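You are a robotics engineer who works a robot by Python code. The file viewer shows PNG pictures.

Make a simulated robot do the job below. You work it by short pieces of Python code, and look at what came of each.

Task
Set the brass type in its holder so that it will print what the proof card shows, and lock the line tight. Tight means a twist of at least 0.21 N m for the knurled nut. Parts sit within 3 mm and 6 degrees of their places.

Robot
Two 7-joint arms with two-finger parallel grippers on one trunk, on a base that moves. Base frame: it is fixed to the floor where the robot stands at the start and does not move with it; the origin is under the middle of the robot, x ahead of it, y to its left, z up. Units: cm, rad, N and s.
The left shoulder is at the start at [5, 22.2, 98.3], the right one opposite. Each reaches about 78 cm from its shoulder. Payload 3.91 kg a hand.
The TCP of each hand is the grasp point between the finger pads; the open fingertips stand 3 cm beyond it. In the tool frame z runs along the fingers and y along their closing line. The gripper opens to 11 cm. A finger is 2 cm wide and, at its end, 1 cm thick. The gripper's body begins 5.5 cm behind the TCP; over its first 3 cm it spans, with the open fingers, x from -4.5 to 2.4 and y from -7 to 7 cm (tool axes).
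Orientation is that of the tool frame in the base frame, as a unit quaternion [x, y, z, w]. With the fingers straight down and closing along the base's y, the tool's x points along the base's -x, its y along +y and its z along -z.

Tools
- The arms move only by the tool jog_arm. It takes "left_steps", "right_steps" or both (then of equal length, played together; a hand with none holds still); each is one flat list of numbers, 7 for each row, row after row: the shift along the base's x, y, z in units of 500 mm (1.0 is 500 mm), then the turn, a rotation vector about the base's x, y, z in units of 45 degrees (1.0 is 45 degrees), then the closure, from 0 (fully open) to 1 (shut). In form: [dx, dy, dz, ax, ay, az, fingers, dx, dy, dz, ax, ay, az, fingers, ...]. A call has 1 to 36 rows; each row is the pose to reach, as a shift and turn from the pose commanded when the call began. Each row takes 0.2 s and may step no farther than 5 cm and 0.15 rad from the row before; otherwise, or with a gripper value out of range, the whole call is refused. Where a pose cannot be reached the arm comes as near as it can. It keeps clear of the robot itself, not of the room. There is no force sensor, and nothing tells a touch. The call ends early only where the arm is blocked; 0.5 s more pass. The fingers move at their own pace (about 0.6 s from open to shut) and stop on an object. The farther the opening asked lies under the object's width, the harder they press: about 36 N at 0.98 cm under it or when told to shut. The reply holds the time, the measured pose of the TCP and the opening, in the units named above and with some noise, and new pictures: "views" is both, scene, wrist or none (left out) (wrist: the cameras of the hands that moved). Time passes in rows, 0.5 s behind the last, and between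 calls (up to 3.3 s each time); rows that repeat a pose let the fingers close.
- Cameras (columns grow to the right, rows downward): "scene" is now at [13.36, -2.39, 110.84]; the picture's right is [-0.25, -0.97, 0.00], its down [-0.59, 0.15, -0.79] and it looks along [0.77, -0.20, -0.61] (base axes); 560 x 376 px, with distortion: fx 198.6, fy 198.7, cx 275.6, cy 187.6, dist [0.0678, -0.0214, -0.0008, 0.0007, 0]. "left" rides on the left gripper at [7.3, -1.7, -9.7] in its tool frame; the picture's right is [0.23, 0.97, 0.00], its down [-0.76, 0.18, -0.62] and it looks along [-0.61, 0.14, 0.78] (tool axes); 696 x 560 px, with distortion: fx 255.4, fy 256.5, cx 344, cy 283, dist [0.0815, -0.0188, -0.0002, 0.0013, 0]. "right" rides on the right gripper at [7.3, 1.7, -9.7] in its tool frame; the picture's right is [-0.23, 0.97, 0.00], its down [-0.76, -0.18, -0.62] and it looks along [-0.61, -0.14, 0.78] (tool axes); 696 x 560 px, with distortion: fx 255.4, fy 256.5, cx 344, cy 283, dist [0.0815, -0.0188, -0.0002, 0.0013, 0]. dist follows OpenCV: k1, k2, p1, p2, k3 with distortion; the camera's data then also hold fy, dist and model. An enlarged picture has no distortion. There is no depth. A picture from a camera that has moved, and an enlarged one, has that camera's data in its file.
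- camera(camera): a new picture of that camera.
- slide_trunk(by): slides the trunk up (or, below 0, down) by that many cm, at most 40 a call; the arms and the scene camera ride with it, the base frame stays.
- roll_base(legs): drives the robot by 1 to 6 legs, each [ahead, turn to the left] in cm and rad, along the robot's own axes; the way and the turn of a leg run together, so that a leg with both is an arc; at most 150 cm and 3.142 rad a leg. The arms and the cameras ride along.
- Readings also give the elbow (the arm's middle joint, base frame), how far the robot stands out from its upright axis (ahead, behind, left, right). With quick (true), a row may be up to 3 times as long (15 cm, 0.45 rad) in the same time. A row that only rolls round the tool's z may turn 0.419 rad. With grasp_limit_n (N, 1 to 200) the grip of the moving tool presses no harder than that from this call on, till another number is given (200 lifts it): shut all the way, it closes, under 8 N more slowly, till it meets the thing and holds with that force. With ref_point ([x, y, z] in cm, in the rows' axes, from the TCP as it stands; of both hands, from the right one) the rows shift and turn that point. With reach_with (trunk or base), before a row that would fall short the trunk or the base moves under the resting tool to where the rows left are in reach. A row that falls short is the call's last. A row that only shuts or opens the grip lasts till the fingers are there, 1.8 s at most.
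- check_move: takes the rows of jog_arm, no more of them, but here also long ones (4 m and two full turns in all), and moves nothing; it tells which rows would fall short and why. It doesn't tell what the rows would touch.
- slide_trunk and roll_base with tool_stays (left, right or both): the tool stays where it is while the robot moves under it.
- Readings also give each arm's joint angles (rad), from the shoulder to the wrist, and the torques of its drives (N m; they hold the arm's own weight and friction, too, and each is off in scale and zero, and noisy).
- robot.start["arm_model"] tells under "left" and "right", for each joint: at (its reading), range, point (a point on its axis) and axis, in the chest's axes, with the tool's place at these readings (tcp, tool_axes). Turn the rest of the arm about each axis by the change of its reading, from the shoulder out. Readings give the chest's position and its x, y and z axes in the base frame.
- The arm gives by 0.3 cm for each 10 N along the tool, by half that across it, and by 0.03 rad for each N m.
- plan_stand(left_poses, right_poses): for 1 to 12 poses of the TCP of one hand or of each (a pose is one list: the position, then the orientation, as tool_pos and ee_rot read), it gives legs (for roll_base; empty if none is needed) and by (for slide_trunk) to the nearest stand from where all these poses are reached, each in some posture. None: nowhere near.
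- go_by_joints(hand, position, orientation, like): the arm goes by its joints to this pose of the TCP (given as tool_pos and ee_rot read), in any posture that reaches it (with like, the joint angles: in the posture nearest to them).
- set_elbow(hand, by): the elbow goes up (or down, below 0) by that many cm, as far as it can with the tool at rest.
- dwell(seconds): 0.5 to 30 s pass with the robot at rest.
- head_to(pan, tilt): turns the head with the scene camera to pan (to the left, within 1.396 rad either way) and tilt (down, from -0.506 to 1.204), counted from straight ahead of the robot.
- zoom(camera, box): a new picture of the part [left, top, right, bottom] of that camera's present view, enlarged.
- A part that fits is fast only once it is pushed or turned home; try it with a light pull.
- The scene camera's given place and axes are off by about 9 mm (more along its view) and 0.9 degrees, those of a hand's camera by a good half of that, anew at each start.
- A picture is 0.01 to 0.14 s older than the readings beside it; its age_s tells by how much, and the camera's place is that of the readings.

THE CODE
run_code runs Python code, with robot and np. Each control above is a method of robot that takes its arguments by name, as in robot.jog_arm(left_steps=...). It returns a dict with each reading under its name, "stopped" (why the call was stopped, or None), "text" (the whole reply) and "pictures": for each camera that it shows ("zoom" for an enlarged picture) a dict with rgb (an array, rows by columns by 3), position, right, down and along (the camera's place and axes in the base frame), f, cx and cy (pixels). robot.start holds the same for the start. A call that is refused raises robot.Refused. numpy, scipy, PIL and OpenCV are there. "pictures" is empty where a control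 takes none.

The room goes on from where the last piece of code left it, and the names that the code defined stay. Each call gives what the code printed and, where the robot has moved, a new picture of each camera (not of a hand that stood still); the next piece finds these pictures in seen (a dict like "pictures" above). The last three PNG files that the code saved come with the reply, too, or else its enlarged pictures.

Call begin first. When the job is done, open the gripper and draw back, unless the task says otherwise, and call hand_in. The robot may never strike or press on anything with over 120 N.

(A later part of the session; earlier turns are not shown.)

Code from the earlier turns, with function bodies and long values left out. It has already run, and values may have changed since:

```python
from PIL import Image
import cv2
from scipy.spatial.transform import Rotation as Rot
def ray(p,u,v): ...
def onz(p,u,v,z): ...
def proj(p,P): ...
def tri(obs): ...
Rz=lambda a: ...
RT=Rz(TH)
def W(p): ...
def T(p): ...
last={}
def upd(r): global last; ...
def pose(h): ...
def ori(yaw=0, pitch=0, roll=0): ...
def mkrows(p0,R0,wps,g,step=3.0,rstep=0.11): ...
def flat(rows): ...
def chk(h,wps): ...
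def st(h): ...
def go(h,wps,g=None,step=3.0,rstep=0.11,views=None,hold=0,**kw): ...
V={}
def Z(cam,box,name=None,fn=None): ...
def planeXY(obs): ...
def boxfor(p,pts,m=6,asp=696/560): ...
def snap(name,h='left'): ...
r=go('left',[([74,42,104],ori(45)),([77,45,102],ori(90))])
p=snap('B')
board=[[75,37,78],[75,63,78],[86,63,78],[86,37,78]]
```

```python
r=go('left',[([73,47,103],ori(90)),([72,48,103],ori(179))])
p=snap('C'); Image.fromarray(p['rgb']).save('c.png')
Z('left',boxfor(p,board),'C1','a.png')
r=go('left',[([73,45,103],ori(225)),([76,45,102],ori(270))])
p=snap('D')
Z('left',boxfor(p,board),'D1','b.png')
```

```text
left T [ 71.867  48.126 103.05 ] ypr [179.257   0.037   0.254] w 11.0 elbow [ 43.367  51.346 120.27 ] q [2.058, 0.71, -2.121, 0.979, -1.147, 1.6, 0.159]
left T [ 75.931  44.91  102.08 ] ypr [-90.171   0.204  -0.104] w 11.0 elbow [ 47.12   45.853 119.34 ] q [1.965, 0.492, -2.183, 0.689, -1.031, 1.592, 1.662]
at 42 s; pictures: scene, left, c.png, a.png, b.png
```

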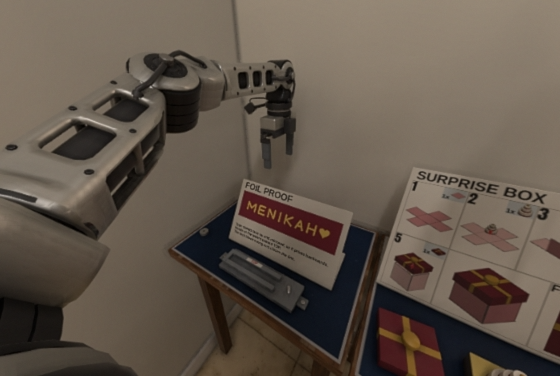

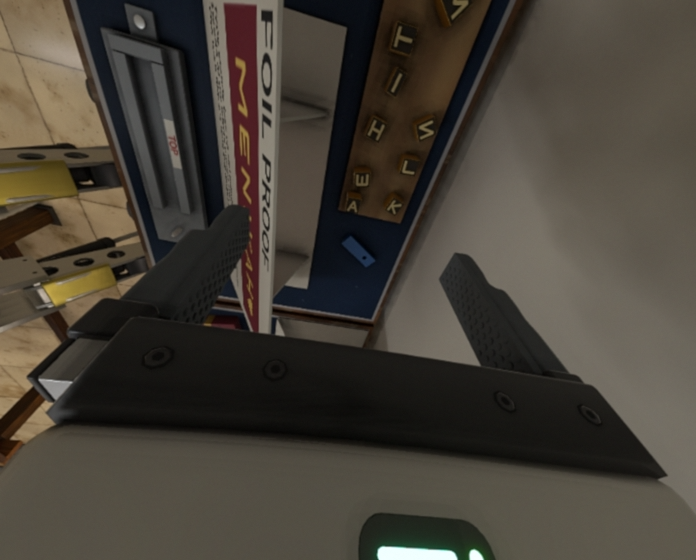

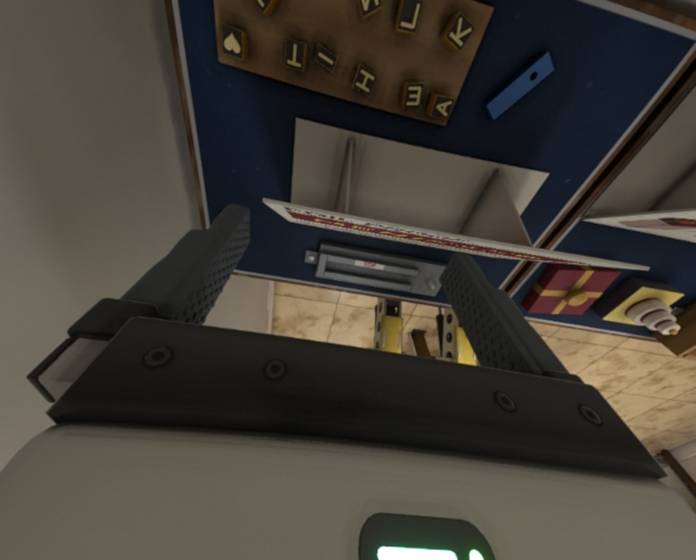

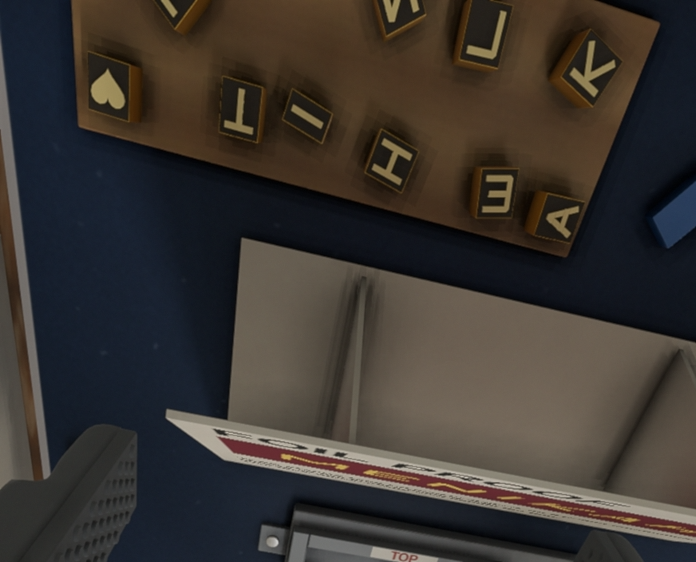

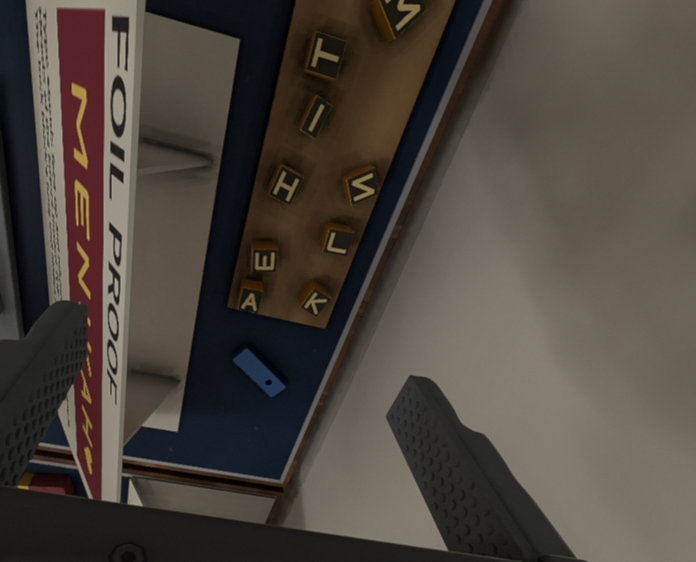

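```python
from scipy.optimize import least_squares
def camM(p):
    M=np.array([p['right'],p['down'],p['along']]).T
    U,_,Vt=np.linalg.svd(M); return U@Vt
def corr(p,c):
    q=dict(p); M=camM(p)
    q['position']=np.array(p['position'])+M@c[:3]
    M2=M@Rot.from_rotvec(c[3:6]).as_matrix()
    q['right'],q['down'],q['along']=M2.T
    return q
def BA(obs,group,c0=None,sp=0.08,sr=0.002,spx=1.5,verbose=True):
    names=sorted({o[0] for o in obs}); gs=sorted({group(o[1]) for o in obs})
    X0=[tri([(V[v],u,w) for n,v,u,w in obs if n==nm])[0] for nm in names]
    x0=np.concatenate([np.zeros(6),np.zeros(6*len(gs)),np.ravel(X0)])
    def f(x):
        c=x[:6]; d=x[6:6+6*len(gs)].reshape(-1,6); X=x[6+6*len(gs):].reshape(-1,3)
        cams={v:corr(V[v],c+d[gs.index(group(v))]) for v in {o[1] for o in obs}}
        r=[(proj(cams[v],X[names.index(n)])[0]-[u,w])/spx for n,v,u,w in obs]
        return np.concatenate([np.ravel(r),c[:3]/0.4,c[3:]/0.007,(d[:,:3]/sp).ravel(),(d[:,3:]/sr).ravel()])
    s=least_squares(f,x0); x=s.x
    X=x[6+6*len(gs):].reshape(-1,3)
    if verbose:
        print('c',x[:6],'cost',s.cost); 
        cov=np.linalg.inv(s.jac.T@s.jac); print('sd',np.sqrt(np.diag(cov))[:6])
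        for g,d in zip(gs,x[6:6+6*len(gs)].reshape(-1,6)): print(g,d)
        res=f(x)[:2*len(obs)].reshape(-1,2)*spx
        for n,P in zip(names,X): print(n,T(P),[round(float(np.linalg.norm(r)),1) for o,r in zip(obs,res) if o[0]==n])
    return x[:6],dict(zip(names,[T(P) for P in X])),dict(zip(gs,x[6:6+6*len(gs)].reshape(-1,6)))
obs=[('FR','A1',93,105),('FL','A1',666,258),('BL','A1',547,448),('BR','A1',37,329),('footL','A1',531,136),('matBL','A1',582,487),
('BR','B1',256,20),('FR','B1',457,81),('BL','B1',227,493),('FL','B1',355,517),('footL','B1',423,427),('matBL','B1',201,521),
('FL','C1',79,126),('FR','C1',566,257),('BR','C1',660,20),('footL','C1',242,238),
('FR','D1',228,308),('BR','D1',325,328),('footL','D1',240,39),('footR','D1',179,432),('footR','C',549,173),('footR','A',246,88),
('hole','D1',268,382),('hole','A2',262,371),('hole','C',534,75),
('cardTL','C1',166,410),('cardTL','A',582,152),('cardTL','B',396,306),('cardTR','A',172,45),('cardTR','C',649,268),
('nut','A',637,15),('nut','B',427,289),('scrL','B',487,227),('scrL','C1',273,541),('scrL','D',139,21),
('matBR','D1',280,480),('matBR','A',212,185)]
cL,PTS,dd=BA(obs,lambda v:v[0])
```

```text
c [-0.666  0.047  0.047 -0.003  0.002  0.003] cost 11.185846085553386
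sd [0.146 0.276 0.327 0.003 0.005 0.005]
A [-0.018 -0.046 -0.003  0.    -0.001  0.   ]
B [-0.049  0.032  0.035 -0.001 -0.     0.   ]
C [ 0.043  0.046 -0.045 -0.     0.001 -0.   ]
D [-0.003 -0.03   0.015  0.    -0.     0.   ]
BL [86.012 62.951 76.101] [0.2, 0.2]
BR [86.01  36.933 75.669] [0.7, 0.1, 0.5, 0.5]
FL [76.512 62.969 76.016] [0.3, 0.9, 0.2]
FR [76.422 36.965 75.888] [0.6, 0.9, 1.2, 1.4]
cardTL [70.123 54.883 92.464] [0.8, 2.0, 3.6]
cardTR [70.825 20.559 92.923] [1.2, 1.1]
footL [73.47  54.722 75.798] [1.0, 1.6, 0.1, 0.2]
footR [74.018 20.767 75.529] [1.3, 0.9, 0.3]
hole [82.319 30.041 76.199] [0.9, 0.2, 0.1]
matBL [88.024 66.662 75.158] [0.1, 0.2]
matBR [88.2   14.911 74.915] [0.1, 0.1]
nut [58.057 63.496 76.455] [0.2, 0.3]
scrL [54.459 50.474 76.152] [0.6, 0.9, 0.7]
at 42 s; pictures: none, as the robot has not moved
```

```python
def cam(v,c=None):
    p=V[v] if isinstance(v,str) else v
    return corr(p,cL if c is None else c)
def rect(p,z,xr,yr,res=40,grid=None):
    xs=np.arange(xr[1],xr[0],-1/res); ys=np.arange(yr[1],yr[0],-1/res)
    XX,YY=np.meshgrid(xs,ys,indexing='ij')
    P=RT.apply(np.stack([XX.ravel(),YY.ravel(),np.full(XX.size,z)],1))
    c=(P-p['position'])@camM(p); x=c[:,0]/c[:,2]; y=c[:,1]/c[:,2]
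    if p.get('dist') is not None:
        k1,k2,p1,p2,k3=p['dist']; r2=x*x+y*y; f=1+k1*r2+k2*r2*r2
        x,y=x*f+2*p1*x*y+p2*(r2+2*x*x), y*f+p1*(r2+2*y*y)+2*p2*x*y
    u=(p['f']*x+p['cx']).reshape(XX.shape).astype(np.float32); v=(p.get('fy',p['f'])*y+p['cy']).reshape(XX.shape).astype(np.float32)
    im=cv2.remap(np.ascontiguousarray(p['rgb']),u,v,cv2.INTER_CUBIC)
    if grid: im=addgrid(im,xr,yr,res,grid)
    return im
def addgrid(im,xr,yr,res,grid):
    im=im.copy()
    for X in np.arange(np.ceil(xr[0]/grid)*grid,xr[1],grid):
        r=int(round((xr[1]-X)*res)); cv2.line(im,(0,r),(8,r),(0,255,255),1); cv2.putText(im,'%g'%X,(10,r+4),0,0.4,(0,255,255),1)
        for Y in np.arange(np.ceil(yr[0]/grid)*grid,yr[1],grid):
            cv2.circle(im,(int(round((yr[1]-Y)*res)),r),1,(0,255,255),-1)
    for Y in np.arange(np.ceil(yr[0]/grid)*grid,yr[1],grid):
        c=int(round((yr[1]-Y)*res)); cv2.putText(im,'%g'%Y,(c-8,12),0,0.4,(0,255,255),1)
    return im
def gain(im,g=1.6): return np.clip(im.astype(float)*g,0,255).astype(np.uint8)
def save(im,fn): Image.fromarray(im).save(fn)
xr=(75,88);yr=(35,65)
cams={v:corr(V[v],cL+dd[v[0]]) for v in ['A1','B1','C1','D1']}
best=[]
for z in np.arange(77,79.6,0.1):
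    ims=[rect(cams[v],z,(76.5,81),(37,56),20).astype(float) for v in cams]
    m=[np.clip((i[...,2]-50)/30,0,1) for i in ims]
    best.append((np.var(m,0).sum(),z))
print(sorted(best)[:4])
z=min(best)[1]
save(np.vstack([addgrid(gain(rect(cams[v],z,xr,yr,40)),xr,yr,40,1) for v in ['A1','B1']]),'a.png')
save(np.vstack([addgrid(gain(rect(cams[v],z,xr,yr,40)),xr,yr,40,1) for v in ['C1','D1']]),'b.png')
```

```text
[(np.float64(179.8813888888889), np.float64(78.29999999999993)), (np.float64(181.0059027777778), np.float64(78.19999999999993)), (np.float64(195.4320138888889), np.float64(78.39999999999992)), (np.float64(205.29868055555556), np.float64(78.09999999999994))]
at 42 s; pictures: a.png, b.png
```

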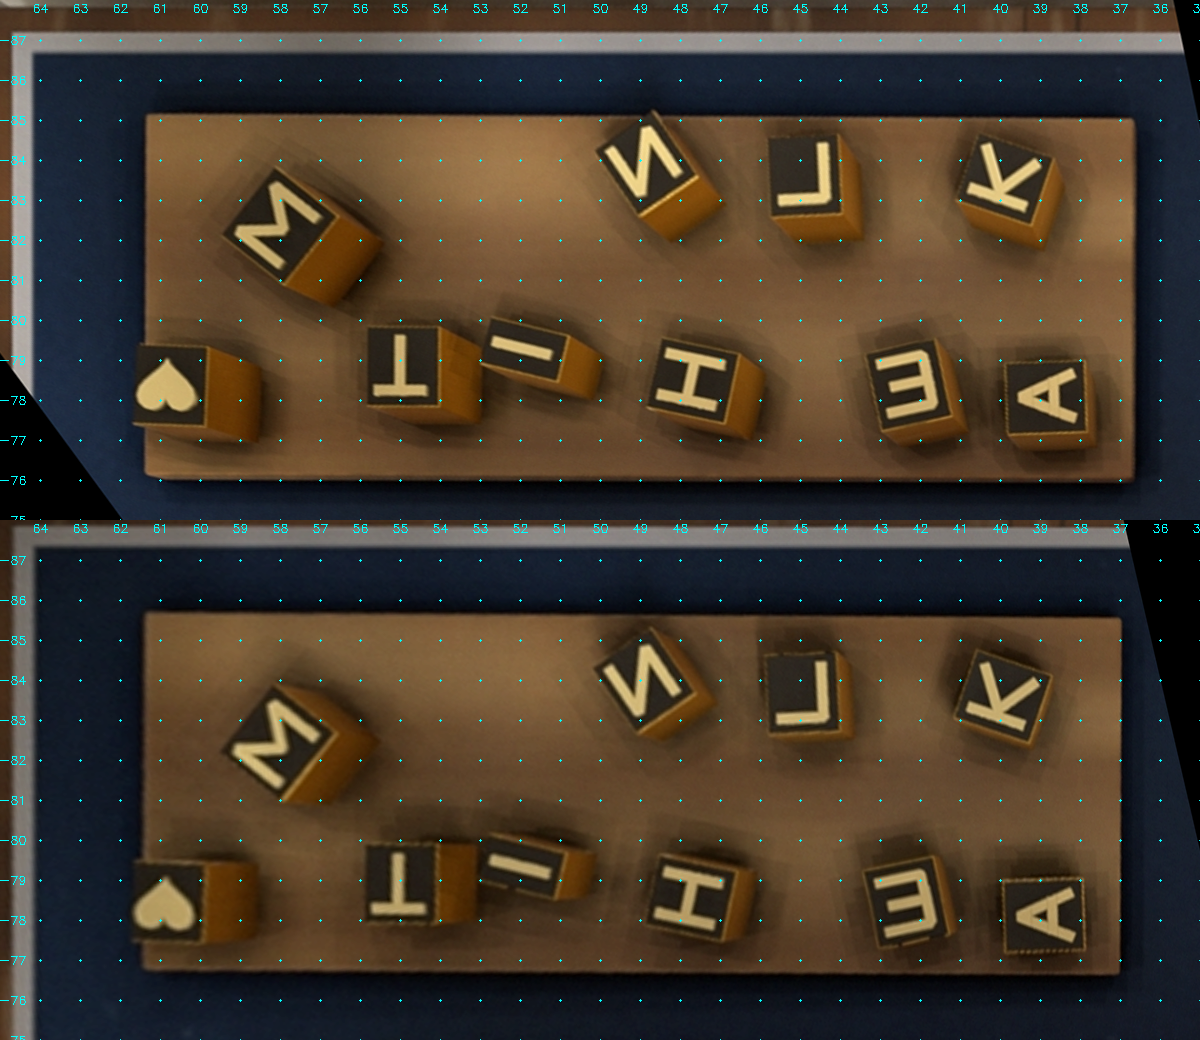

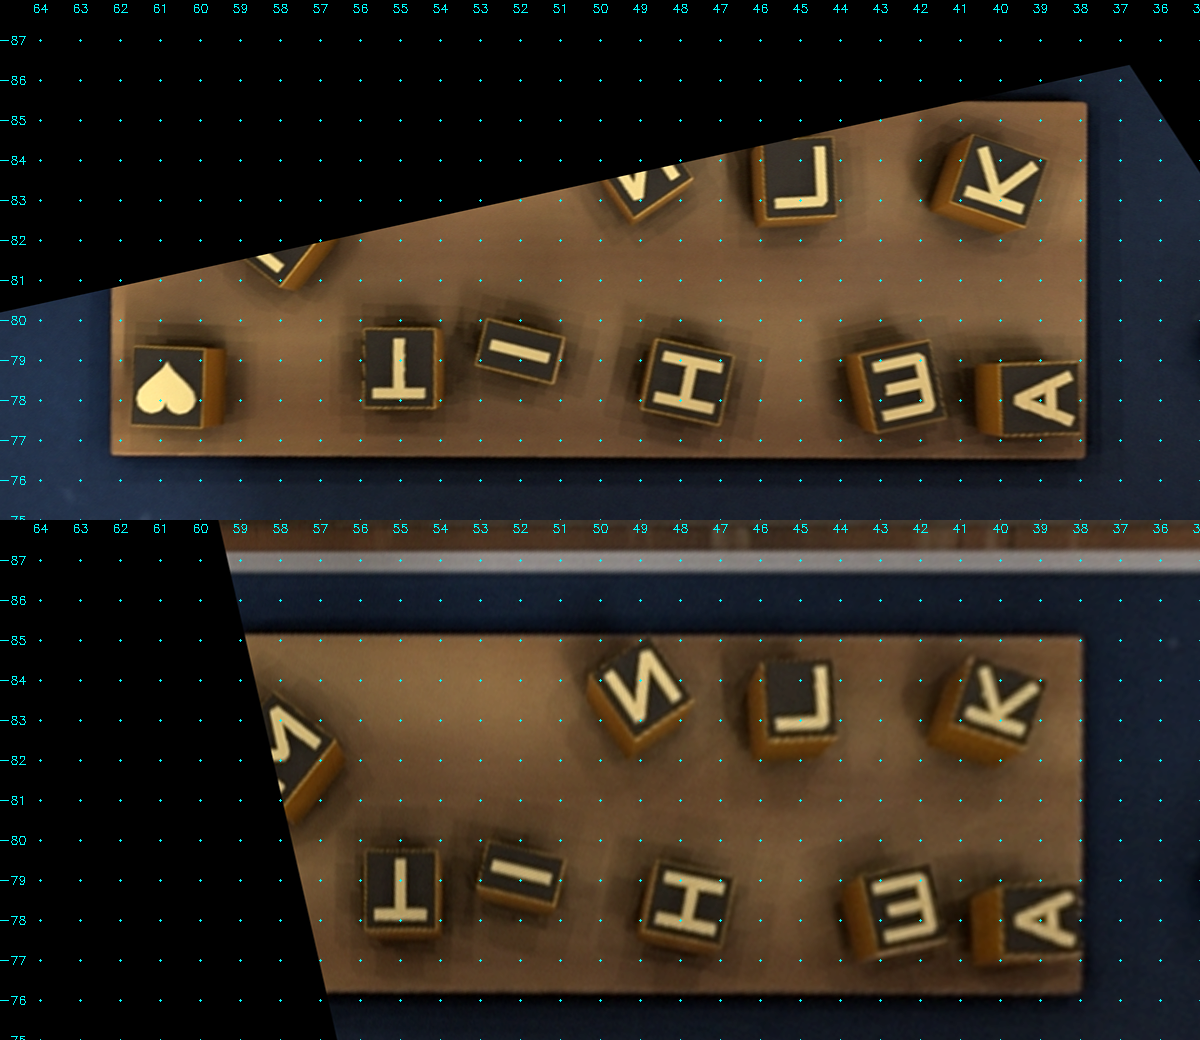

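```python
r=go('left',[([64,40,102],ori(270))])
if T(last['left_elbow'])[1]<57:
    r=go('left',[([55,36,100],ori(270))])
if T(last['left_elbow'])[1]<57:
    r=go('left',[([54,36,90],ori(270))])
p=snap('E')
hold=[[50,22,77],[50,53,77],[59,53,77],[59,22,77]]
print(last['stands out'])
```

```text
left T [ 63.952  40.168 102.   ] ypr [-90.171   0.053   0.358] w 11.0 elbow [ 39.174  54.653 121.88 ] q [2.215, 0.862, -2.138, 1.587, -1.173, 1.513, 2.164]
left T [55.212 35.798 99.94 ] ypr [-90.119  -0.206  -0.152] w 11.0 elbow [ 36.164  57.028 121.38 ] q [2.286, 0.986, -2.133, 2.016, -1.208, 1.473, 2.471]
[45.4, 29.3, 53.2, 46.3]
at 44 s; pictures: scene, left
```

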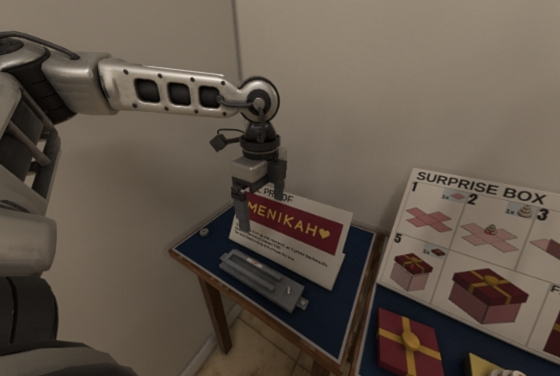

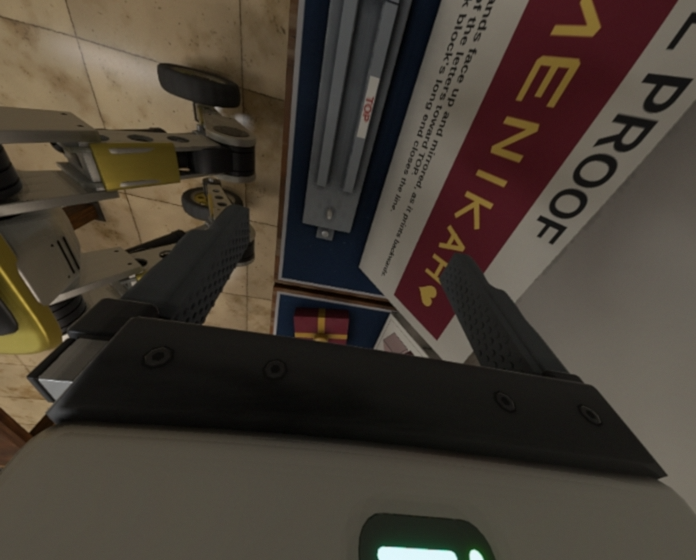

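```python
AM=robot.start['arm_model']
def fk(h,q):
    m=AM[h]; R=np.eye(3); t=np.zeros(3); pts=[]
    for i in range(7):
        a=np.array(m['axis'][i]); a=a/np.linalg.norm(a); p=np.array(m['point'][i])
        pts.append(R@p+t)
        Ri=Rot.from_rotvec(a*(q[i]-m['at'][i])).as_matrix()
        t=t+R@(p-Ri@p); R=R@Ri
    return R@np.array(m['tcp'])+t, R@np.array(m['tool_axes']).T, np.array(pts)
def chest(): return np.array(last['chest position']), np.array(last['chest axes']).T
cp,cR=chest()
p,R,pts=fk('left',last['left_joint angles'])
print(cp+cR@p,last['left_tool_pos'],cp+cR@pts[3],last['left_elbow'])
print(T(cp))
def iks(h,P,Rw,cp,cR,n=60,seed=0):
    rg=np.array(AM[h]['range']); rs=np.random.RandomState(seed); out=[]
    Pc=cR.T@(W(P)-cp); Rc=cR.T@Rw.as_matrix()
    def f(q):
        p,R,_=fk(h,q); return np.r_[(p-Pc)/10,Rot.from_matrix(R@Rc.T).as_rotvec()]
    for k in range(n):
        s=least_squares(f,rs.uniform(rg[:,0]+.05,rg[:,1]-.05),bounds=(rg[:,0]+.03,rg[:,1]-.03),max_nfev=40)
        if s.cost<1e-6: out.append((T(cp+cR@fk(h,s.x)[2][3]),s.x))
    return sorted(out,key=lambda o:o[0][1])
for e,q in iks('left',[54.5,46,80],ori(90),cp,cR,25): print(e,q)
r=upd(robot.set_elbow(hand='left',by=5)); st('left'); print(last['stands out'])
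```

```text
[65.82  -3.579 99.962] [65.71, -3.47, 99.94] [ 62.781  24.965 121.179] [62.77, 24.9, 121.38]
[ 16.978  10.98  110.29 ]
[ 49.531  23.851 116.836] [ 1.851 -0.37   2.303  1.927 -1.627 -0.899  0.132]
[ 49.546  24.401 117.502] [ 1.875 -0.349  2.334  1.927 -1.65  -0.868  0.135]
[ 49.404  27.354 120.441] [ 1.979 -0.24   2.471  1.927 -1.772 -0.717  0.165]
[28.368 52.97  88.891] [ 0.201  0.731 -0.074  1.926  0.813 -1.977  1.885]
[28.358 53.149 89.055] [ 0.202  0.74  -0.081  1.926 -2.32   1.97  -1.25 ]
[28.32  53.623 89.5  ] [ 0.204  0.763 -0.099  1.926  0.844 -1.953  1.909]
[ 35.302  59.267 116.   ] [-1.044  2.043  0.497  1.926 -1.541  0.937 -0.88 ]
[29.082 59.684 98.555] [ 0.421  1.132 -0.566  1.926 -1.98   1.614 -1.013]
[ 29.933  60.811 102.295] [ 0.673  1.238 -0.903  1.926  1.257 -1.478  2.18 ]
[ 30.035  60.886 102.665] [ 0.707  1.246 -0.946  1.926 -1.876  1.464 -0.957]
left T [55.242 35.808 99.95 ] ypr [-90.274  -0.207  -0.409] w 11.0 elbow [ 34.897  55.132 125.86 ] q [2.515, 0.864, -2.44, 2.012, -1.077, 1.304, 2.386]
[45.4, 29.3, 51.4, 46.3]
at 45 s; pictures: scene
```

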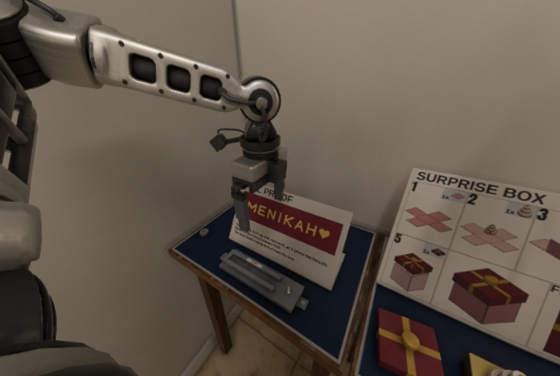

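```python
print('left skirting foot',T(onz(cam('C'),273,290,0)),T(onz(cam('C'),271,328,0)))
print(planeXY([(cam('Lc'),285,80),(cam('Lc'),685,560),(cam('B'),250,273),(cam('B'),222,326)]))
print('tbl corner',T(onz(cam('A1'),587,509,75)),T(onz(cam('B1'),185,531,75)))
save(cv2.resize(gain(V['B']['rgb'][220:340,170:320]),None,fx=6,fy=6,interpolation=cv2.INTER_CUBIC),'a.png')
r=go('left',[([54,32,98],ori(225)),([54,30,95],ori(180))])
p=snap('F'); print(last['stands out'])
```

```text
left skirting foot [-22.683  69.063   0.   ] [-55.586  68.851   0.   ]
(array([89.096, 67.107]), array([ 0.051, -0.058, -0.135,  0.142]))
tbl corner [89.286 67.926 75.   ] [89.207 67.958 75.   ]
left T [53.817 29.991 94.83 ] ypr [-179.909    0.074    0.144] w 11.0 elbow [ 40.399  54.702 119.59 ] q [2.086, 0.866, -2.047, 2.112, -1.323, 1.347, 1.14]
[47.0, 29.3, 50.6, 46.3]
at 49 s; pictures: scene, left, a.png
```

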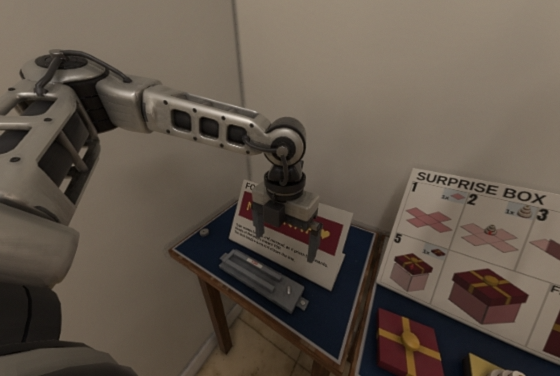

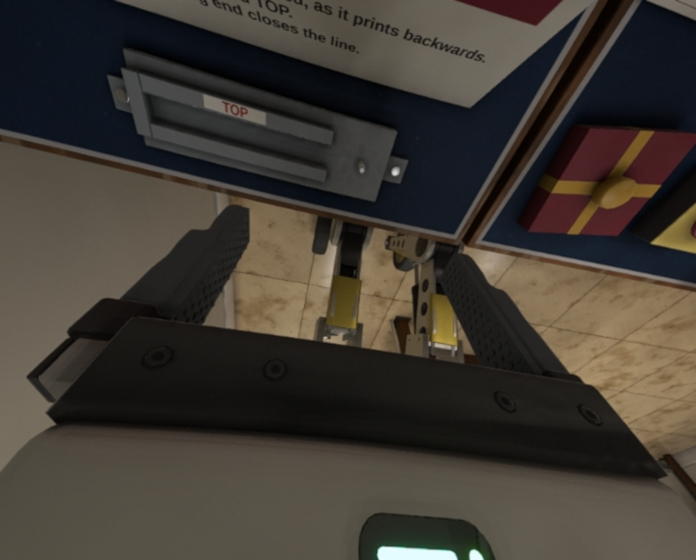

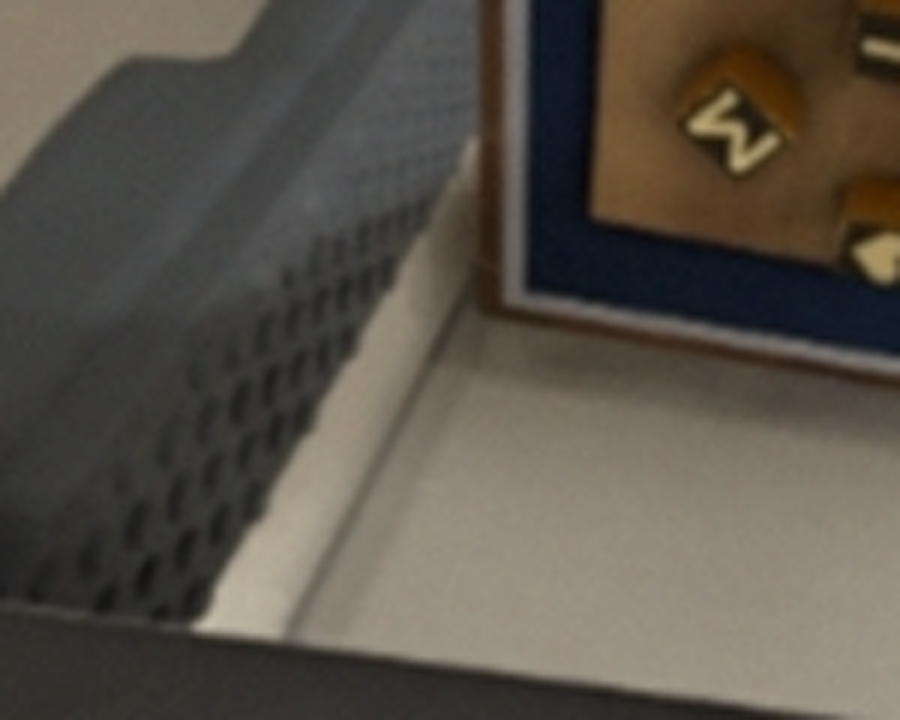

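```python
print(planeXY([(cam('Lc'),285,80),(cam('Lc'),685,560),(cam('B'),170+465/6-.4,220+305/6-.4),(cam('B'),170+290/6-.4,220+632/6-.4)]))
Z('left',boxfor(V['F'],hold),'F1','a.png')
r=go('left',[([54,33,95],ori(135)),([54,37,92],ori(90))])
p=snap('G'); print(last['stands out'])
Z('left',boxfor(p,hold),'G1','b.png')
```

```text
(array([90.592, 69.681]), array([ 0.056, -0.06 , -0.103,  0.107]))
left T [54.16  37.025 91.85 ] ypr [90.24  -0.152  0.206] w 11.0 elbow [ 35.57   59.056 115.49 ] q [1.995, 1.103, -2.039, 2.107, -1.447, 1.405, -0.618]
[44.2, 29.3, 54.8, 46.3]
at 52 s; pictures: scene, left, a.png, b.png
```

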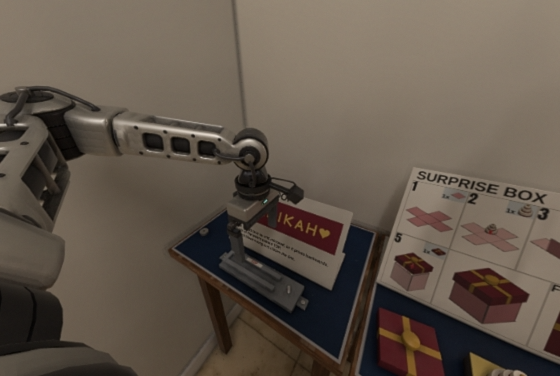

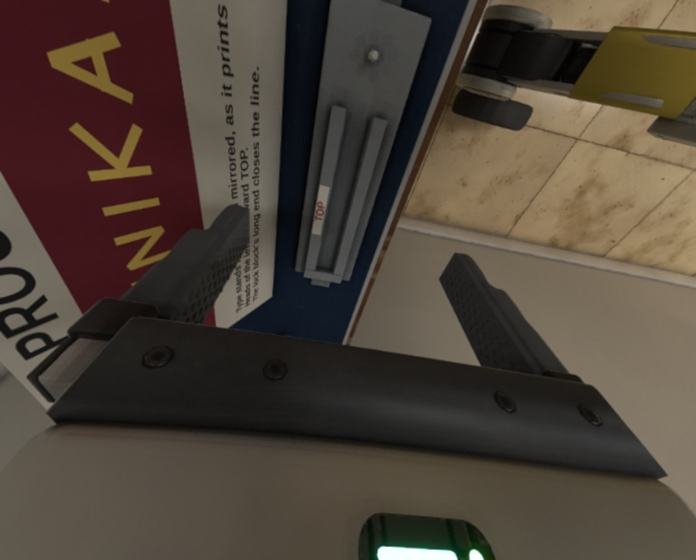

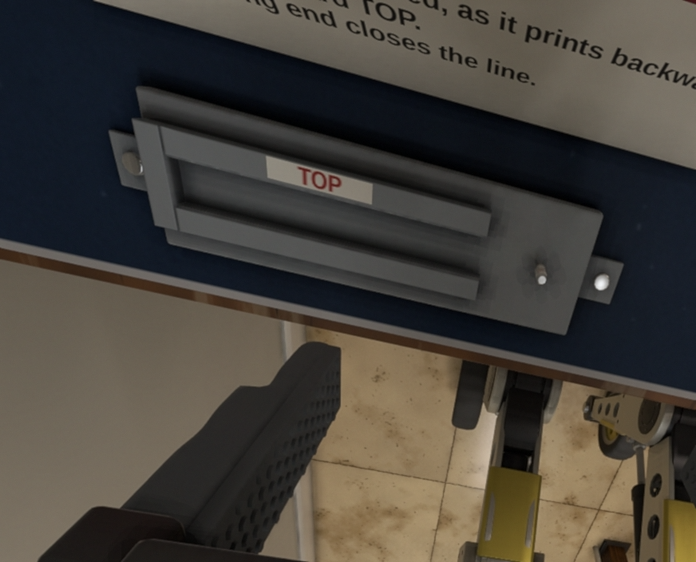

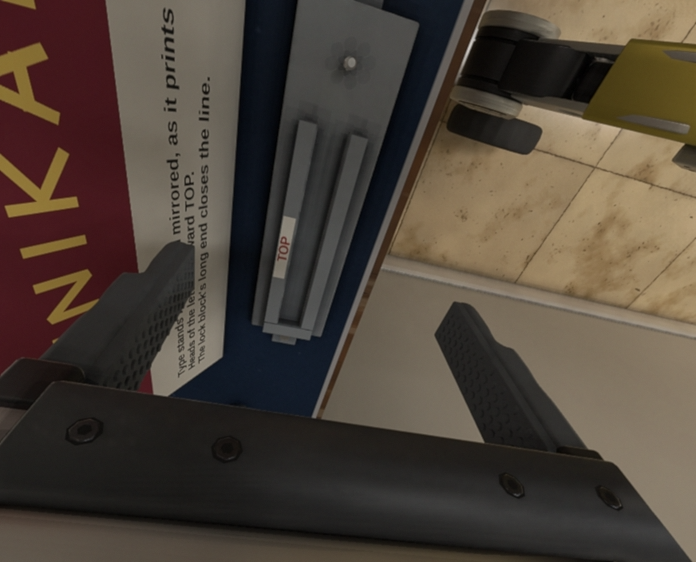

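```python
r=go('left',[([54,24,93],ori(90))])
print(last['stands out'])
r=upd(robot.slide_trunk(by=12,tool_stays='left')); st('left'); print(last['stands out'],last['trunk travel left (down, up)'])
r=upd(robot.set_elbow(hand='left',by=-20)); st('left'); print(last['stands out'])
```

```text
left T [53.868 23.948 93.23 ] ypr [89.983 -0.     0.   ] w 11.0 elbow [ 44.501  50.822 118.77 ] q [1.967, 0.679, -1.948, 2.07, -1.353, 1.323, -0.267]
[44.0, 29.3, 46.2, 46.2]
left T [53.838 23.938 93.19 ] ypr [89.983 -0.     0.   ] w 11.0 elbow [ 47.072  49.154 125.29 ] q [1.726, 0.609, -2.114, 2.011, -1.648, 1.105, -0.188]
[44.0, 29.3, 44.8, 46.3] [-46.5, 1.7]
left T [53.826 23.955 93.27 ] ypr [89.983  0.102 -0.052] w 11.0 elbow [ 40.844  48.983 105.55 ] q [0.806, 0.609, -1.03, 2.014, -2.117, 1.847, -0.417]
[43.9, 29.3, 44.8, 46.3]
at 58 s; pictures: scene, right, left
```

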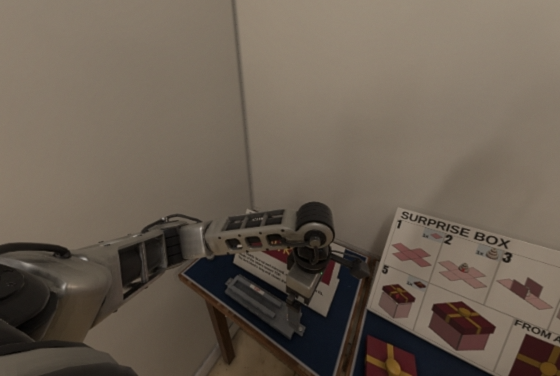

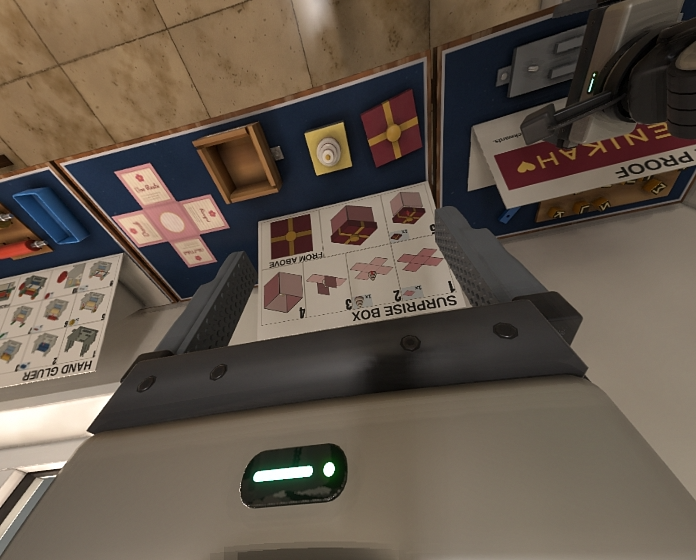

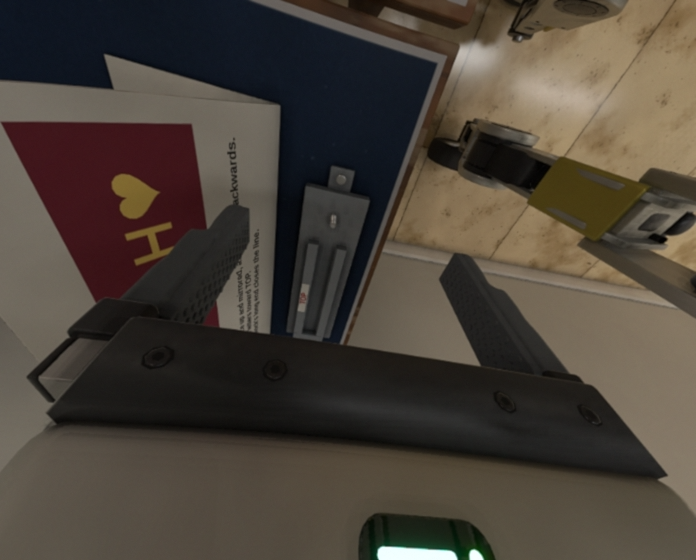

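```python
r=go('left',[([54,30,88],ori(90))]); snap('H'); Z('left',boxfor(V['H'],hold),'H1','a.png')
r=upd(robot.set_elbow(hand='left',by=-20)); st('left'); print(last['stands out'])
r=go('left',[([54,36,88],ori(90))]); print(last['stands out'])
if T(last['left_elbow'])[1]<54:
    r=go('left',[([54,42,87],ori(90))]); print(last['stands out'])
snap('I'); Z('left',boxfor(V['I'],[[51,33,77],[51,52,77],[58,52,77],[58,33,77]]),'I1','b.png')
```

```text
left T [53.857 30.107 88.04 ] ypr [89.881  0.1   -0.308] w 11.0 elbow [ 36.941  53.712 106.63 ] q [0.721, 0.808, -1.079, 1.981, -2.15, 1.623, -0.562]
left T [53.845 30.073 88.08 ] ypr [89.881 -0.002 -0.256] w 11.0 elbow [31.564 45.408 97.01 ] q [0.298, 0.454, -0.478, 1.981, -2.555, 1.984, -0.923]
[43.9, 29.3, 41.3, 46.3]
left T [54.109 35.752 87.91 ] ypr [89.727 -0.153  0.206] w 11.0 elbow [ 30.868  52.12  101.03 ] q [0.325, 0.709, -0.51, 1.963, -2.337, 1.831, -0.916]
[44.2, 29.3, 48.2, 46.3]
left T [54.251 41.972 86.99 ] ypr [90.24   0.099 -0.308] w 11.0 elbow [ 28.856  56.183 104.17 ] q [0.279, 0.899, -0.482, 1.909, -2.22, 1.672, -1.004]
[44.3, 29.3, 52.4, 46.3]
at 62 s; pictures: scene, left, a.png, b.png
```

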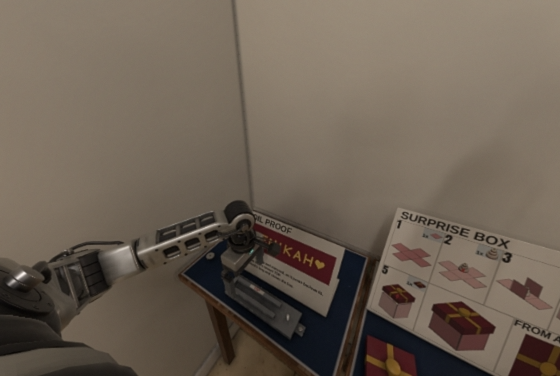

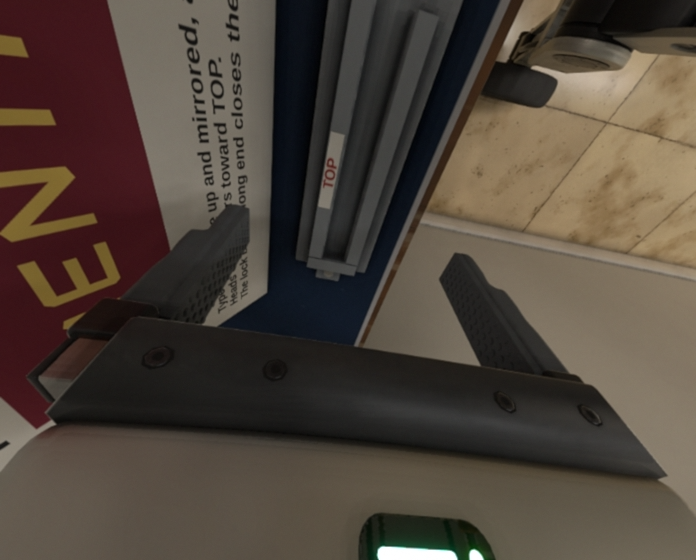

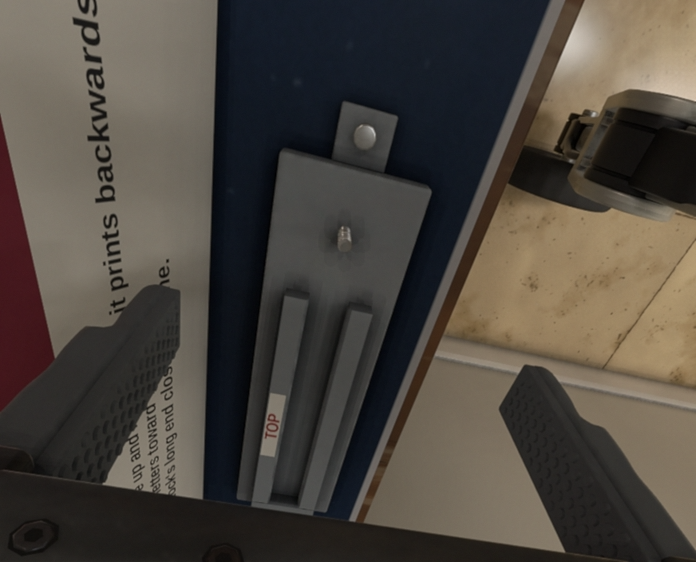

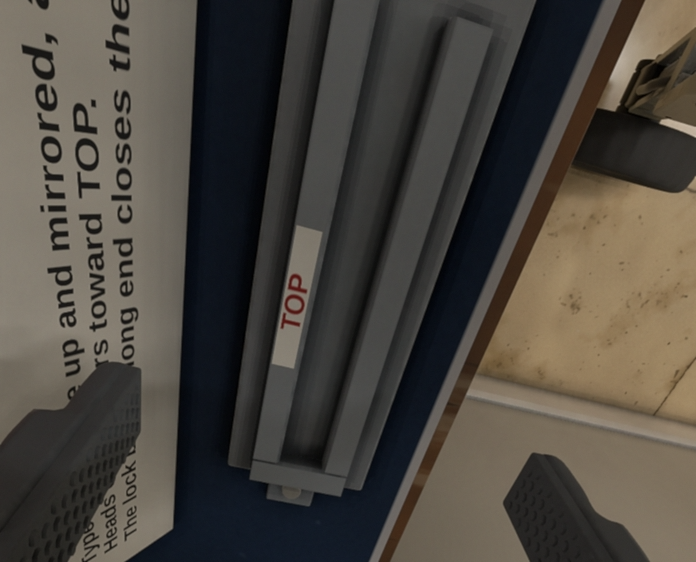

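```python
r=go('left',[([53,36,92],ori(90)),([42,26,98],ori(45)),([40,22,98],ori(0))]); print(last['stands out'])
snap('J')
r=upd(robot.head_to(pan=0.0,tilt=1.2)); V['S2']=r['pictures']['scene']
Z('scene',[150,150,420,376],'S2z','a.png')
```

```text
left T [39.969 22.087 98.06 ] ypr [-0.018 -0.033  0.471] w 11.0 elbow [ 44.499  50.4   112.38 ] q [1.155, 0.668, -1.442, 2.512, -1.869, 1.759, -1.349]
[41.6, 29.3, 45.2, 46.3]
at 68 s; pictures: scene, left, a.png
```

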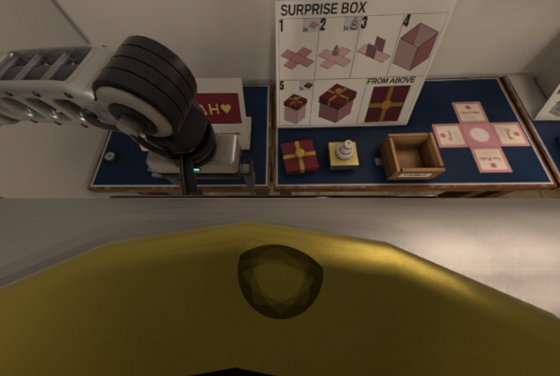

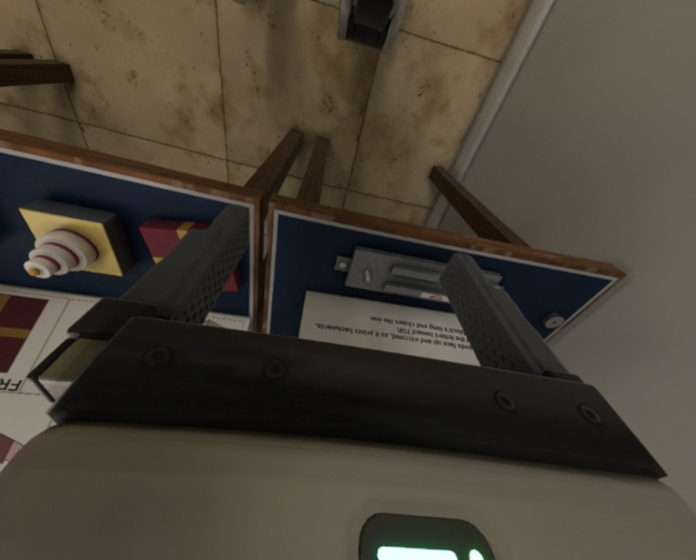

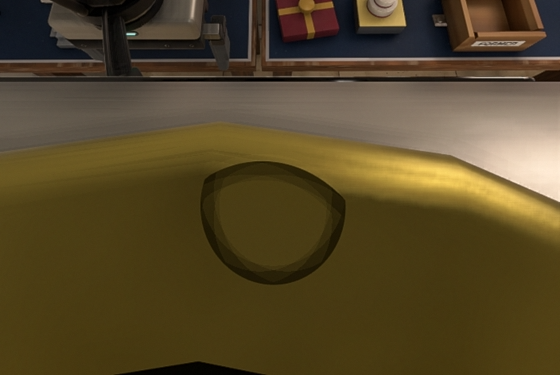

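```python
for uv in [(317,137),(329,139),(292,128),(304,131),(434,166),(428,178)]:
    print(uv,T(onz(cam('J'),*uv,0)))
print('edge',T(onz(cam('J'),267,193,75)),T(onz(cam('J'),627,274,75)))
r=upd(robot.head_to(pan=0.5,tilt=0.8))
r=go('left',[([44,18,96],ori(45)),([45,15,95],ori(90))]); snap('K'); save(gain(V['K']['rgb'],1.3),'a.png')
r=go('left',[([45,28,95],ori(90))]); snap('L'); save(gain(V['L']['rgb'],1.3),'b.png')
```

```text
(317, 137) [52.647 15.515  0.   ]
(329, 139) [52.277 19.892  0.   ]
(292, 128) [51.989  6.436  0.   ]
(304, 131) [51.898 10.693  0.   ]
(434, 166) [52.514 61.635  0.   ]
(428, 178) [57.078 61.304  0.   ]
edge [46.239 13.265 75.   ] [47.448 67.684 75.   ]
left T [44.733 15.066 94.94 ] ypr [90.24   0.356 -0.311] w 11.0 elbow [ 46.707  43.427 109.22 ] q [1.082, 0.414, -1.449, 2.187, -1.991, 1.761, 0.141]
left T [45.218 27.776 94.92 ] ypr [89.727 -0.358  0.053] w 11.0 elbow [ 38.66   55.837 112.91 ] q [1.054, 0.935, -1.388, 2.388, -1.95, 1.62, -0.164]
at 74 s; pictures: scene, left, a.png, b.png
```

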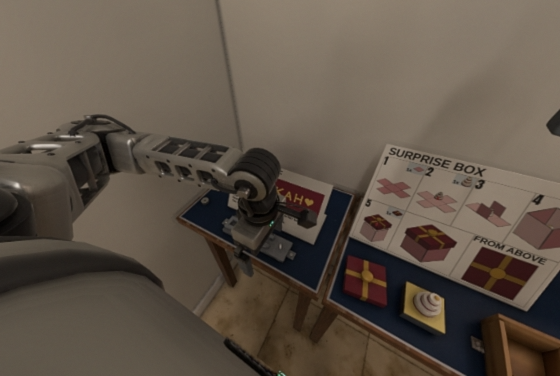

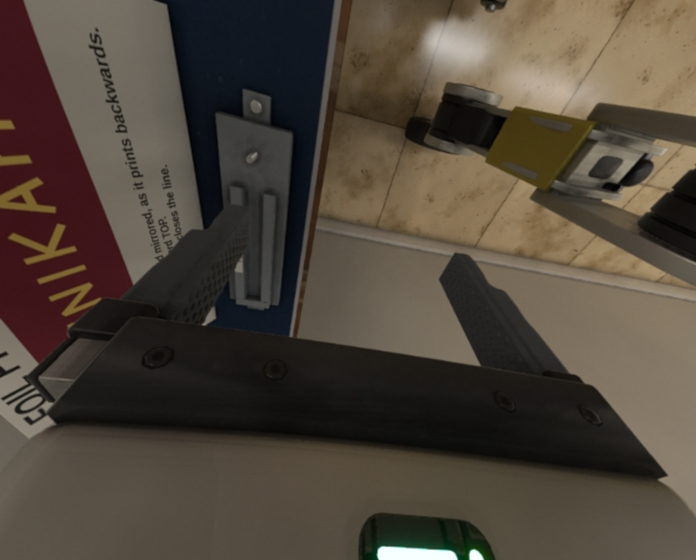

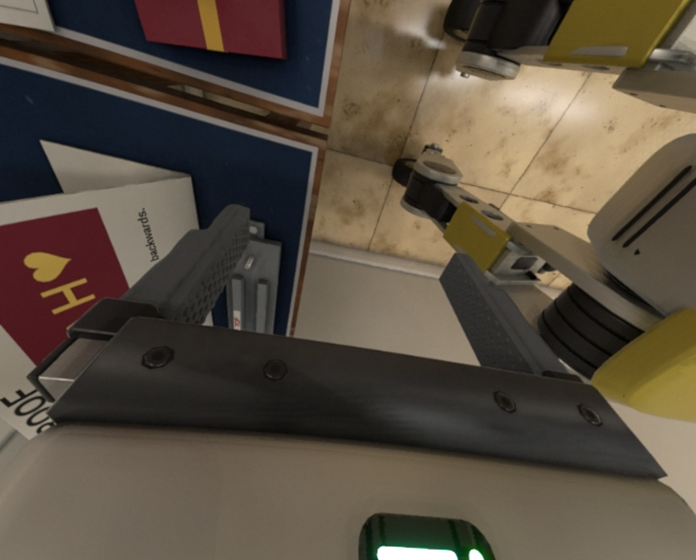

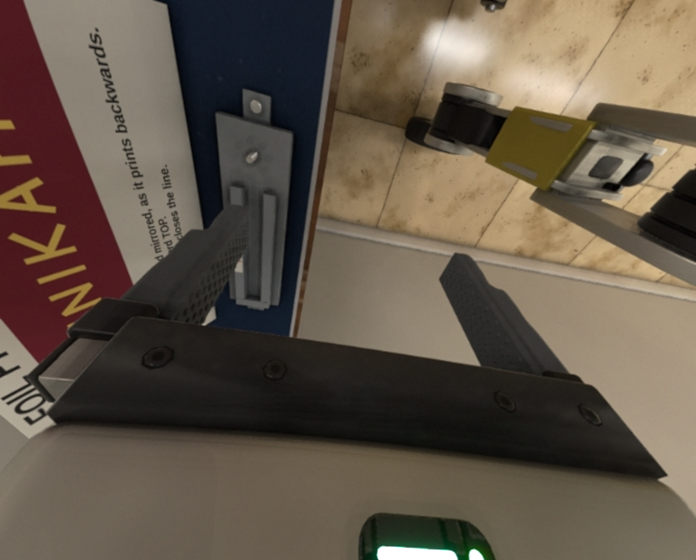

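```python
for n,a,b in [('wheel front',(392,172),(405,130)),('knee outer front',(401,203),(424,141)),('knee inner front',(415,163),(446,84)),('yellow fo',(445,236),(486,160)),('yellow fi',(463,202),(514,107))]:
    X,e=tri([(cam('K'),*a),(cam('L'),*b)]); print(n,T(X),e)
print(T(onz(cam('L'),405,130,8)),T(onz(cam('K'),392,172,8)))
for z_ in (70,80,90): print(z_,T(onz(cam('K'),588,232,z_)),T(onz(cam('K'),592,382,z_)))
```

```text
wheel front [25.422 29.849 11.699] [0.14, 0.14]
knee outer front [29.315 27.358 46.71 ] [0.14, 0.14]
knee inner front [29.715 18.738 47.532] [0.06, 0.06]
yellow fo [24.135 26.07  62.315] [0.13, 0.13]
yellow fi [24.354 19.687 62.448] [0.11, 0.11]
[24.692 30.21   8.   ] [24.41  30.732  8.   ]
70 [ 9.223 17.898 70.   ] [-21.495  50.098  70.   ]
80 [20.226 14.994 80.   ] [-1.583 37.854 80.   ]
90 [31.228 12.09  90.   ] [18.329 25.61  90.   ]
at 74 s; pictures: none, as the robot has not moved
```

```python
r=go('left',[([44,26,101],ori(90))])
r=upd(robot.roll_base(legs=[[0,-0.34],[12.6,0],[0,0.34]]))
x,y,hd=r['robot x, y, heading']; print(T([x,y,0]),hd); st('left'); st('right'); print(last['stands out'],T(last['chest position']))
```

```text
left T [ 43.984  26.225 101.09 ] ypr [90.239  0.206  0.152] w 11.0 elbow [ 41.541  54.593 115.01 ] q [1.185, 0.853, -1.274, 2.457, -1.728, 1.768, -0.014]
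STOPPED stopped in leg 2: the robot was blocked (the scanner: something stands in the base's way); the commanded pose is now the measured one
[22.434  9.133  0.   ] -0.974
left T [ 53.118  14.036 101.21 ] ypr [70.423  0.287  0.151] w 11.0 elbow [ 60.531  41.391 114.71 ] q [1.185, 0.852, -1.274, 2.456, -1.73, 1.768, -0.014]
right T [ 52.023 -18.259 126.05 ] ypr [-19.813  -0.054   0.101] w 10.99 elbow [ 34.647 -37.474 132.18 ] q [1.967, 0.686, -1.283, 1.78, -1.119, 2.007, -1.897]
[41.6, 29.3, 49.9, 46.3] [ 22.434   8.997 122.38 ]
at 80 s; pictures: scene, right, left
```

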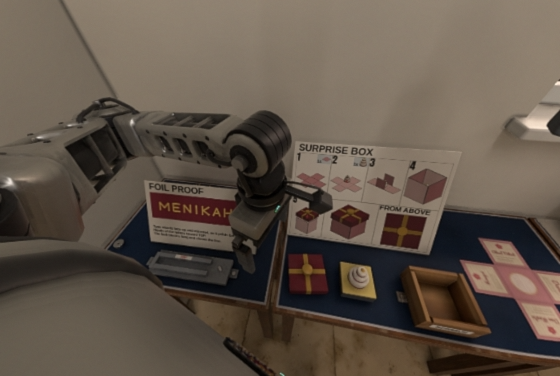

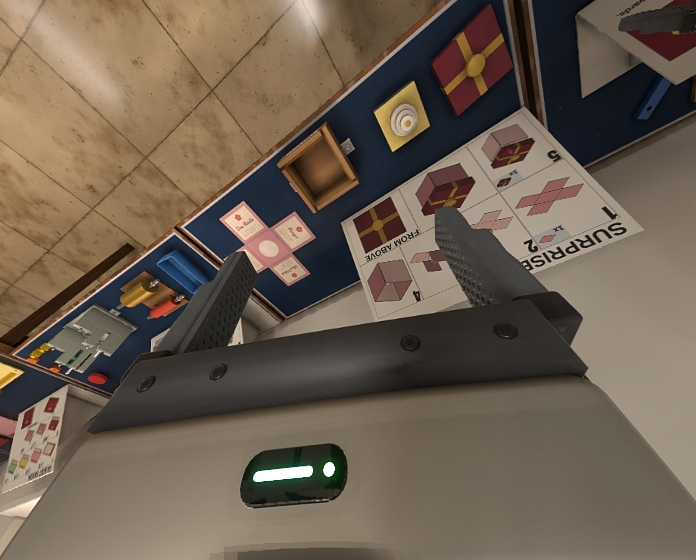

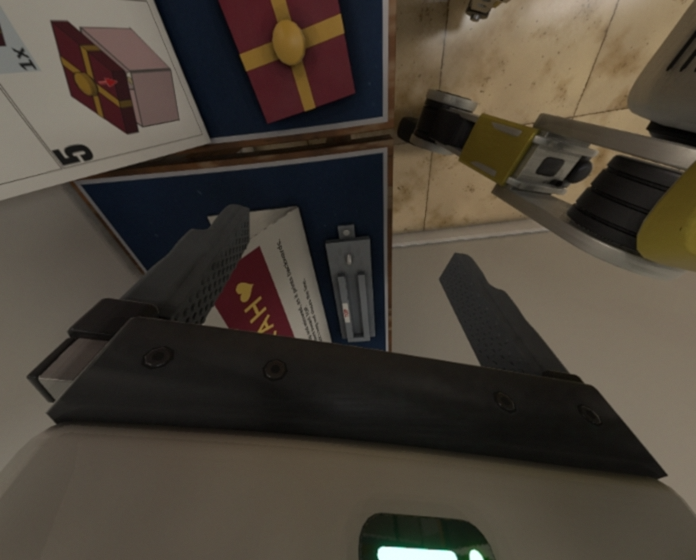

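```python
r=upd(robot.roll_base(legs=[[0,0.345]]))
x,y,hd=r['robot x, y, heading']; print(T([x,y,0]),hd); st('left'); print(last['stands out'],T(last['chest position']))
def P7(p,R): return [float(a) for a in W(p)]+[float(a) for a in R.as_quat()]
for poses in ([P7([82.35,58,80],ori(141))],[P7([78.35,60.8,80],ori(88))],[P7([83.85,48.9,80],ori(123))]):
    print(robot.plan_stand(left_poses=poses)['text'])
```

```text
[22.257  9.326  0.   ] -0.635
left T [ 49.709  24.178 101.05 ] ypr [90.085  0.206  0.152] w 11.0 elbow [ 47.153  52.191 115.35 ] q [1.185, 0.852, -1.274, 2.456, -1.73, 1.768, -0.014]
[41.6, 29.3, 49.9, 46.3] [ 22.436   9.011 122.38 ]
legs: [[0.0, -1.571], [-22.5, 0.0], [0.0, 1.047]]
by: -10.0
legs: [[0.0, -1.571], [-22.5, 0.0], [0.0, 1.309]]
by: -20.0
legs: [[0.0, -1.571], [-22.5, 0.0], [0.0, 1.047]]
by: -20.0
at 82 s; pictures: scene, right, left
```

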